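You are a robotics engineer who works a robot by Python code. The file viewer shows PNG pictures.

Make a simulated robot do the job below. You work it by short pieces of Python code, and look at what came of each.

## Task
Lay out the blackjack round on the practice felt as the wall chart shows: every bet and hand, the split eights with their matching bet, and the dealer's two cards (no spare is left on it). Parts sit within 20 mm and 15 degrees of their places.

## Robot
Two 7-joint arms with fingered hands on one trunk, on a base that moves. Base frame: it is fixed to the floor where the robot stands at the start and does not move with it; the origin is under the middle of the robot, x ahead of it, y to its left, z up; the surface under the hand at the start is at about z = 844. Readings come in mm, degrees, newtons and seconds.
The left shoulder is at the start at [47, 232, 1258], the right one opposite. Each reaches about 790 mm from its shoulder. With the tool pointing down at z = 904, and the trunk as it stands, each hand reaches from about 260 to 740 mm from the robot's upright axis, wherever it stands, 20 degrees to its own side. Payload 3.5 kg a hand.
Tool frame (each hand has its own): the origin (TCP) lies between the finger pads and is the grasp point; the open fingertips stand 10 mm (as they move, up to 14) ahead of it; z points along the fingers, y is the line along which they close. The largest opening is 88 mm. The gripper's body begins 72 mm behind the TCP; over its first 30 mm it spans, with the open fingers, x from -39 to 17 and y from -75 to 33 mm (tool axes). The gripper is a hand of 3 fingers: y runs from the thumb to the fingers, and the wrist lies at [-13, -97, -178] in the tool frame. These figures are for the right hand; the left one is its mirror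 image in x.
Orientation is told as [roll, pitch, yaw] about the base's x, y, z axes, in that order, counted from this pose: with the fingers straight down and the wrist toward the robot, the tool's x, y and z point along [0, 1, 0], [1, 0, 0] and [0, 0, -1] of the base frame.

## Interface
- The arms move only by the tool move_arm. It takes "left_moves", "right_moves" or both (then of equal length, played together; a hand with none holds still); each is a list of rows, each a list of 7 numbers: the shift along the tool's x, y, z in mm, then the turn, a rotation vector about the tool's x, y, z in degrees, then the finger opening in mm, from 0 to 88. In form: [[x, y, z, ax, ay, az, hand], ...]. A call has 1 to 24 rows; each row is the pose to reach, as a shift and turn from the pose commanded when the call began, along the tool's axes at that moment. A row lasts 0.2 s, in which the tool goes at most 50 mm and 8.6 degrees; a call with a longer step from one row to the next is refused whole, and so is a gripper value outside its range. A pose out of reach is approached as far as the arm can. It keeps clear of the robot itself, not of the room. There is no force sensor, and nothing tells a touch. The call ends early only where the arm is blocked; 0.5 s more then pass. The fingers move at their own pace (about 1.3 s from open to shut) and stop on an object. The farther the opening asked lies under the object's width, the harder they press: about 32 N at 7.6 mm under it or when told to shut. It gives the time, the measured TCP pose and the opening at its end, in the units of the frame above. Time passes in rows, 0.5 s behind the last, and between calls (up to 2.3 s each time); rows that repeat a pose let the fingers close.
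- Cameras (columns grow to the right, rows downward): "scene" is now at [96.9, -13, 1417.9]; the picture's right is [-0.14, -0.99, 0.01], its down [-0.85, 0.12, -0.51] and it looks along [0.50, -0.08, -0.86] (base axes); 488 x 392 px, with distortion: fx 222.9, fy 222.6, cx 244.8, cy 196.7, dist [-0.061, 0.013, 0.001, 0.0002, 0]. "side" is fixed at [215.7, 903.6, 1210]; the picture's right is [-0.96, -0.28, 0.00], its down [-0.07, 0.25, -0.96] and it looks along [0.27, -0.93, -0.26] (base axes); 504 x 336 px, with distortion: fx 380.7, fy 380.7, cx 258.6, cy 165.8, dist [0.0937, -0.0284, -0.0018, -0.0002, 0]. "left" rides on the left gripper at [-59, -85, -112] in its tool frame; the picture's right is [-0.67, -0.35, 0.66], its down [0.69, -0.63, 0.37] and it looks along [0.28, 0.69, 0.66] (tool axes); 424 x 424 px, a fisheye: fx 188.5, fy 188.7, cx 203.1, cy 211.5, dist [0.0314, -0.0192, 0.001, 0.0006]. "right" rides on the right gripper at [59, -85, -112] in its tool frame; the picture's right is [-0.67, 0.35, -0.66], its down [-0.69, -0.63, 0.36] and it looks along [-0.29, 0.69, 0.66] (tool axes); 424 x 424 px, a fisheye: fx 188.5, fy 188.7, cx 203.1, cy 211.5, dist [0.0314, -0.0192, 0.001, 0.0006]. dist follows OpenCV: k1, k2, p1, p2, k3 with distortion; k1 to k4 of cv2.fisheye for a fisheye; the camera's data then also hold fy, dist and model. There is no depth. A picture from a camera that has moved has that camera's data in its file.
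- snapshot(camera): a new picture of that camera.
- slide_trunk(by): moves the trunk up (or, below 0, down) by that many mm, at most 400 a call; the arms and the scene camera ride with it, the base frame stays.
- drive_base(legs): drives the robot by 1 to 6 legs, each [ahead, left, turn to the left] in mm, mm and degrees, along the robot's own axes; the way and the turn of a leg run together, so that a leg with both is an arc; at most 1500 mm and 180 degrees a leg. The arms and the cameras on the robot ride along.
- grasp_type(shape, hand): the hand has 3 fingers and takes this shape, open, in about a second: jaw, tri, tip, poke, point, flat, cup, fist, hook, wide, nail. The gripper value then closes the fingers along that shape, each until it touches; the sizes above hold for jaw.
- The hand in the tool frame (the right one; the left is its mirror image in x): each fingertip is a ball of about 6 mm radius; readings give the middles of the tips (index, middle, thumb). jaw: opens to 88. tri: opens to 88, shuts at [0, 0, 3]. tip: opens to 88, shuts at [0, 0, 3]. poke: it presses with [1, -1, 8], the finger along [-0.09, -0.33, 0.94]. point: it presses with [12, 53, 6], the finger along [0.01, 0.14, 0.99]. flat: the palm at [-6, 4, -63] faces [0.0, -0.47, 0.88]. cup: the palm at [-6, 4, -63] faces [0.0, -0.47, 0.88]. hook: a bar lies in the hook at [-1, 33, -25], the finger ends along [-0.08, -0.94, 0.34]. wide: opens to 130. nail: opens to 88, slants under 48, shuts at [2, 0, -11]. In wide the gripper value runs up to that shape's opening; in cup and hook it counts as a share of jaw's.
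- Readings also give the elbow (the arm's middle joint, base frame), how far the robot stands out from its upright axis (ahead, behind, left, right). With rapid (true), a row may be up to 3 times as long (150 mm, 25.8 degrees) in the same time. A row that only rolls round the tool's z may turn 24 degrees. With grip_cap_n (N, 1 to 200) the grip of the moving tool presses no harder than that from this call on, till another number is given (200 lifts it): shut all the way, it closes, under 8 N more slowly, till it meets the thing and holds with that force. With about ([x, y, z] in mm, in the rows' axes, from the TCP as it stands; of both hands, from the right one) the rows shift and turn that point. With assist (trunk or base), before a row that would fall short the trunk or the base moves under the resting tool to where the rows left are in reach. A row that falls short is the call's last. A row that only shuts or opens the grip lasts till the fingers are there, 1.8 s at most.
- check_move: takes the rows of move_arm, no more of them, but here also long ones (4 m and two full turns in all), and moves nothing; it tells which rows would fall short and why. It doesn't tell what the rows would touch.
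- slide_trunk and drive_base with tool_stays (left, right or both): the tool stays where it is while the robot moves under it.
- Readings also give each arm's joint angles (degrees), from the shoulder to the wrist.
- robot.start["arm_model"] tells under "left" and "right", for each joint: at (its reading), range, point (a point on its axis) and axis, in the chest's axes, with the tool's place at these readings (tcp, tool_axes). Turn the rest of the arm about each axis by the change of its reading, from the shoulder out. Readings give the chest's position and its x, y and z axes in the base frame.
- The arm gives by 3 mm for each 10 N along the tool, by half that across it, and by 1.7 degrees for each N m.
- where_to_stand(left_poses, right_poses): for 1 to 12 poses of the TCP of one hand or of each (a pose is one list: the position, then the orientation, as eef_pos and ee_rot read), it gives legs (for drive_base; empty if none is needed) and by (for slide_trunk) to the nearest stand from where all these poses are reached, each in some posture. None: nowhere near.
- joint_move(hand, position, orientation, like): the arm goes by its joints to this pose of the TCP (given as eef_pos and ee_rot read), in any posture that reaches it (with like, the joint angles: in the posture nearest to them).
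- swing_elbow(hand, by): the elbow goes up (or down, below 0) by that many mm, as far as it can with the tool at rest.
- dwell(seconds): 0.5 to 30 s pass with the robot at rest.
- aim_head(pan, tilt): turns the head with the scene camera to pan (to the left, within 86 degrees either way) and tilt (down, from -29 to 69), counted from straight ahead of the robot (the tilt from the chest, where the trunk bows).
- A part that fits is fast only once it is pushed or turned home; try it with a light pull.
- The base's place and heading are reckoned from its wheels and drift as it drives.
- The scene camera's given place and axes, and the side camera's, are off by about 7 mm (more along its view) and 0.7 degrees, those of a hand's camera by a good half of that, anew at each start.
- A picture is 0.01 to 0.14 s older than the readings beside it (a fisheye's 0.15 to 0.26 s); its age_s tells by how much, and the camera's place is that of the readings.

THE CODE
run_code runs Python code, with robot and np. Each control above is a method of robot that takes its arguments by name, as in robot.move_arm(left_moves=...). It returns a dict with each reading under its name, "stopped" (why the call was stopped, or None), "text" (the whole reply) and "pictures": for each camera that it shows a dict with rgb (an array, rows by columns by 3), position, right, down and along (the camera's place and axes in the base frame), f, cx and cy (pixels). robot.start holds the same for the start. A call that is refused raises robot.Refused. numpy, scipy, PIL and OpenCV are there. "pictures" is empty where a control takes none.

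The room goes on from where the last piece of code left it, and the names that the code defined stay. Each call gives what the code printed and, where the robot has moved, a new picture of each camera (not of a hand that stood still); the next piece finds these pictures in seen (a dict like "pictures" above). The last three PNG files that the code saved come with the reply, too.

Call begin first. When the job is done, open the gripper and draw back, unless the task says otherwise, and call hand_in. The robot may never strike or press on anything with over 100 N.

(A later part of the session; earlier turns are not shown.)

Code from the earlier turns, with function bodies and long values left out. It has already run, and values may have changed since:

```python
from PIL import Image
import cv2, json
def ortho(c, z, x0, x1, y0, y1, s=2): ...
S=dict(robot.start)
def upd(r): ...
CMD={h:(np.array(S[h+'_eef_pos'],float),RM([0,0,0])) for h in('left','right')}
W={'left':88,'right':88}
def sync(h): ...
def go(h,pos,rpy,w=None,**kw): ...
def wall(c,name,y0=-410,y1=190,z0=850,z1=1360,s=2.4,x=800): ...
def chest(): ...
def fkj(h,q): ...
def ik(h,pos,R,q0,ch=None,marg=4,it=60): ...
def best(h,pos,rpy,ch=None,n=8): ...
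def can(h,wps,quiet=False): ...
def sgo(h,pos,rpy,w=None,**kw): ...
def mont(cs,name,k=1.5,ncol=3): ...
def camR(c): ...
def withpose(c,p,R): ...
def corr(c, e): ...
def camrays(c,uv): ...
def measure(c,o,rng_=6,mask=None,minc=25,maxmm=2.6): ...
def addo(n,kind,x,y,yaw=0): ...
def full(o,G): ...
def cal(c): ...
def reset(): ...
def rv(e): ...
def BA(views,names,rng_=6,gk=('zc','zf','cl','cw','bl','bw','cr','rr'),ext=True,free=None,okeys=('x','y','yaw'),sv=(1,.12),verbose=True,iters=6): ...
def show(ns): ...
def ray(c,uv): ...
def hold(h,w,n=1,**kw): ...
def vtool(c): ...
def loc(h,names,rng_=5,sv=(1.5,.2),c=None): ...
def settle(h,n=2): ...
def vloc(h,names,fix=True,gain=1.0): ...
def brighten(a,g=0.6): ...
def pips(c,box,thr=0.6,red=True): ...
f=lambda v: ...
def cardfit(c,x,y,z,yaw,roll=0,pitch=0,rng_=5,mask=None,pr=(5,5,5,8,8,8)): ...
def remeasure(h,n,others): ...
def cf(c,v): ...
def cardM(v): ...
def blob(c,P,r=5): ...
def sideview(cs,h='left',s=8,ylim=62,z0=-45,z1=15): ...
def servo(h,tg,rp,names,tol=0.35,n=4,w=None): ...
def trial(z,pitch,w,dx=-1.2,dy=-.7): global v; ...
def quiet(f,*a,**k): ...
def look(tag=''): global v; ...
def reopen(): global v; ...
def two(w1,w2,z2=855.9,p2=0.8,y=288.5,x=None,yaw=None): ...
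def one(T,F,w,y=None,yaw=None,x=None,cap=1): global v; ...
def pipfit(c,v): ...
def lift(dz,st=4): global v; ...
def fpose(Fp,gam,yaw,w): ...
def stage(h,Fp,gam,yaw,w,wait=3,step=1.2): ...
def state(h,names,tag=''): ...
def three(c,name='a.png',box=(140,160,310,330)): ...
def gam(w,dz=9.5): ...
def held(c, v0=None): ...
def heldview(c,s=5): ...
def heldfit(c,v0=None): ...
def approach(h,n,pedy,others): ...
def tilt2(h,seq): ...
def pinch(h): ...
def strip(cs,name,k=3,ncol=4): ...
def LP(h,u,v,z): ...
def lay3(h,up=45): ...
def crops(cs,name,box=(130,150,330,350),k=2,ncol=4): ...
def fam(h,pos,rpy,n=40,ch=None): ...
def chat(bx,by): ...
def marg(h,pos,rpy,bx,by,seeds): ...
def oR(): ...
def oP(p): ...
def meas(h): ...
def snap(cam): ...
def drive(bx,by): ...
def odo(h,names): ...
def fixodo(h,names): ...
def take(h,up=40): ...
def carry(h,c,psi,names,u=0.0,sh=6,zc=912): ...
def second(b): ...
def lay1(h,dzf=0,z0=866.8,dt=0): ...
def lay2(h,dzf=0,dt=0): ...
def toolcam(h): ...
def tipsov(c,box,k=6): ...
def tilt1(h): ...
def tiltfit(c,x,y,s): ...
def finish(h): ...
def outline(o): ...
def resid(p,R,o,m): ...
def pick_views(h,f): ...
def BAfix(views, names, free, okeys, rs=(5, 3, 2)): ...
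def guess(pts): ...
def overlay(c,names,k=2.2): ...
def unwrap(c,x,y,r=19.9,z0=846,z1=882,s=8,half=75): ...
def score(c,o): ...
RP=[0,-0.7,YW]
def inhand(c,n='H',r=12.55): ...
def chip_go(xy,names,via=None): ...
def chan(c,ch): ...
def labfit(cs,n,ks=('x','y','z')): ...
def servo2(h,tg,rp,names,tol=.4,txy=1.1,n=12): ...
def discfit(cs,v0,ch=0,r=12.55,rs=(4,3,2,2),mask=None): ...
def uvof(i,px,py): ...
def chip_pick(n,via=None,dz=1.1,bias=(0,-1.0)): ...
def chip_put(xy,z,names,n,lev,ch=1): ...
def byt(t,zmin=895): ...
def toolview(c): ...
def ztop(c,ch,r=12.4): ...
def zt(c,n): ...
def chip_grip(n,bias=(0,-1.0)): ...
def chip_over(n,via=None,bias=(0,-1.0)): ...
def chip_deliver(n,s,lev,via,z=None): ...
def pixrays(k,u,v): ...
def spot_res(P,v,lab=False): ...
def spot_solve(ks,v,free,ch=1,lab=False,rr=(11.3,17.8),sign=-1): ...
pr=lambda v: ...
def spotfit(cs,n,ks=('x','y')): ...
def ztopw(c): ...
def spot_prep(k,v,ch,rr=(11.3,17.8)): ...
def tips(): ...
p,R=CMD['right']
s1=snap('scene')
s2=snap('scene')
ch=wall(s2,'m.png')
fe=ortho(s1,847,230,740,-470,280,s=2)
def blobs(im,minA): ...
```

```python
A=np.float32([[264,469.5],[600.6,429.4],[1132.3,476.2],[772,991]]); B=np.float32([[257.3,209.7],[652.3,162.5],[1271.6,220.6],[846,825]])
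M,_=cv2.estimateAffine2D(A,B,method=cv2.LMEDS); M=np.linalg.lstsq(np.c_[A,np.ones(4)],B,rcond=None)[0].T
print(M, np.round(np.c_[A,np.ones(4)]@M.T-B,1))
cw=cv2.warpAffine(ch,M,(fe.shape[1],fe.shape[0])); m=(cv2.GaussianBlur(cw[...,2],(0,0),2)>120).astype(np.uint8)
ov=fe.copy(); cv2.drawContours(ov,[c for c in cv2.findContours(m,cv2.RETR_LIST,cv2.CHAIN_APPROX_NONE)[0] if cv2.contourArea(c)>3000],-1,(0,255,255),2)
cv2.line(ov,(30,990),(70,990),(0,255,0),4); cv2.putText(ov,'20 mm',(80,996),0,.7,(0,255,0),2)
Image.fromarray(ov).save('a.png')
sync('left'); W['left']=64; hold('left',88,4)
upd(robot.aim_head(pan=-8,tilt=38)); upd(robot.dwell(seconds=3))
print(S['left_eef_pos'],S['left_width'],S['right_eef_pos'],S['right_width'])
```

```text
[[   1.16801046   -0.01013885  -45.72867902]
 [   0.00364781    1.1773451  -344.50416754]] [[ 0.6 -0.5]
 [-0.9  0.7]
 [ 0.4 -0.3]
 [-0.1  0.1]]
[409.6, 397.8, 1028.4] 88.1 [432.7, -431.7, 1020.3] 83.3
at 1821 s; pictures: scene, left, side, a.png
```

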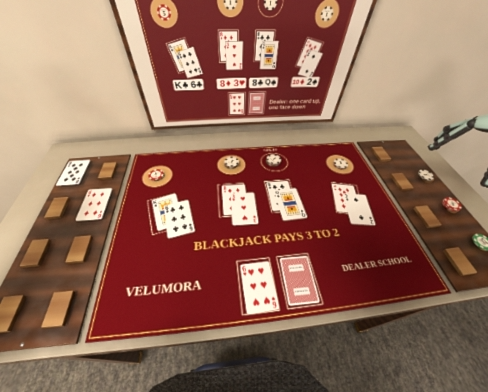

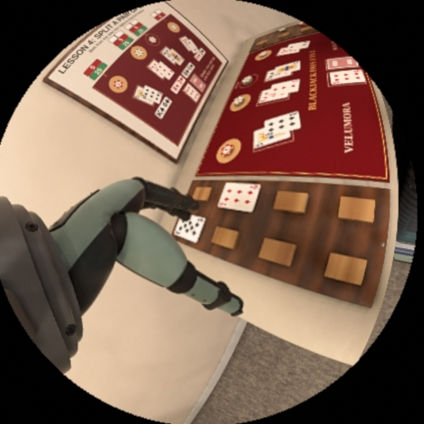

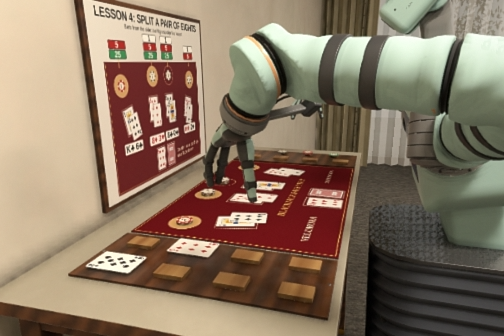

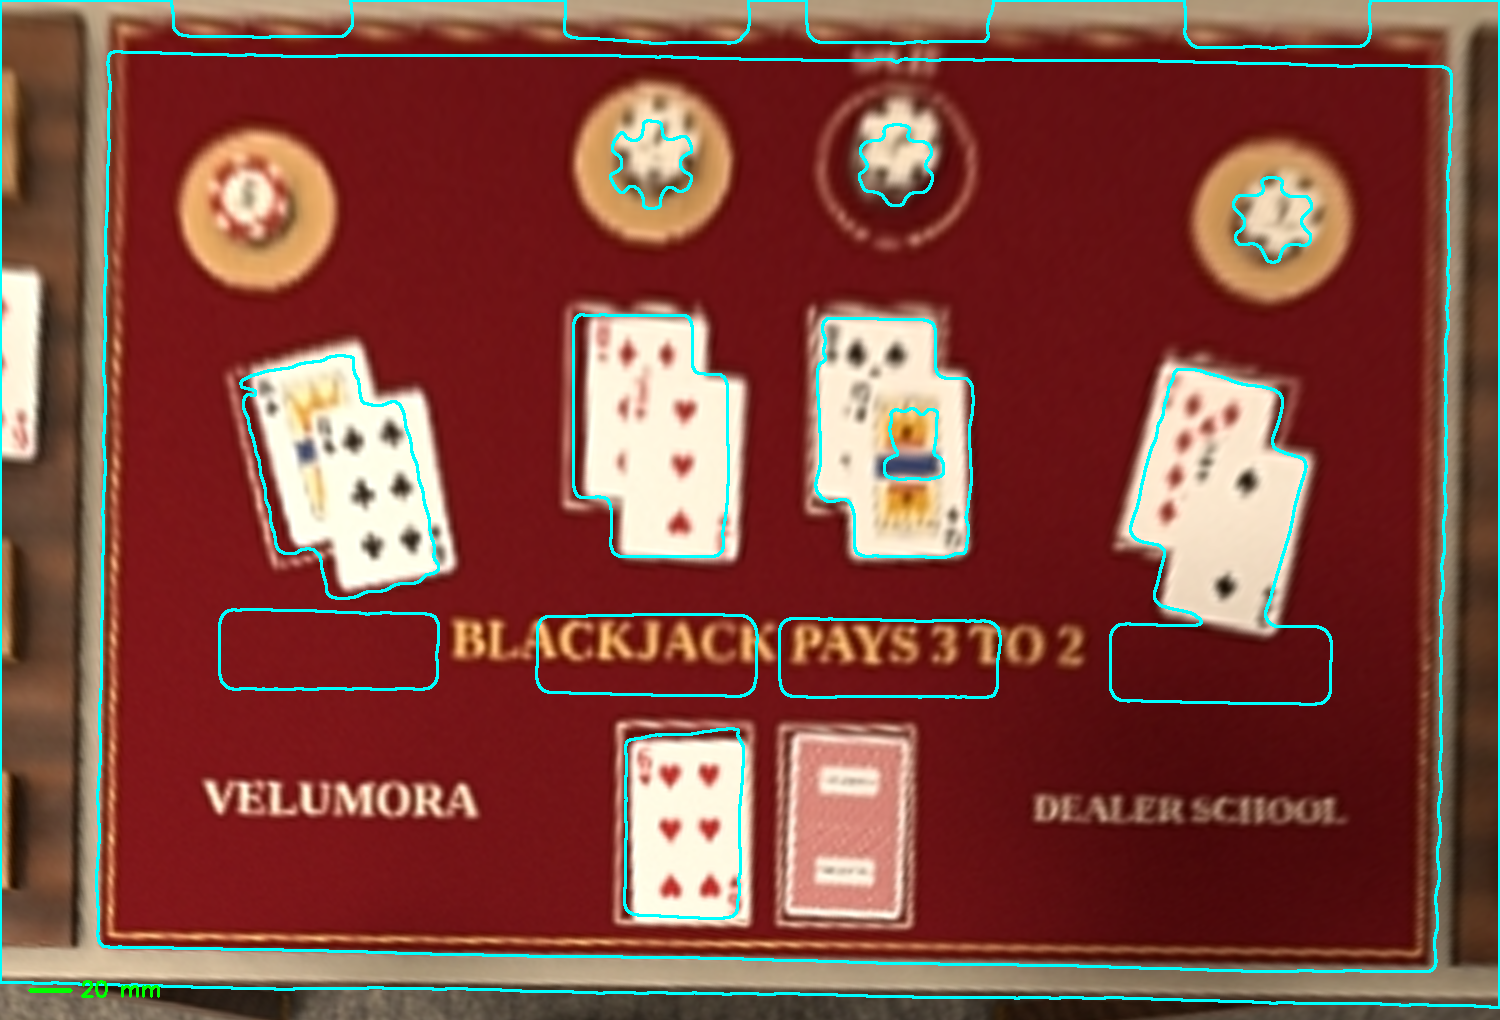

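Request:
hand_in()

```text
Handed in.
```

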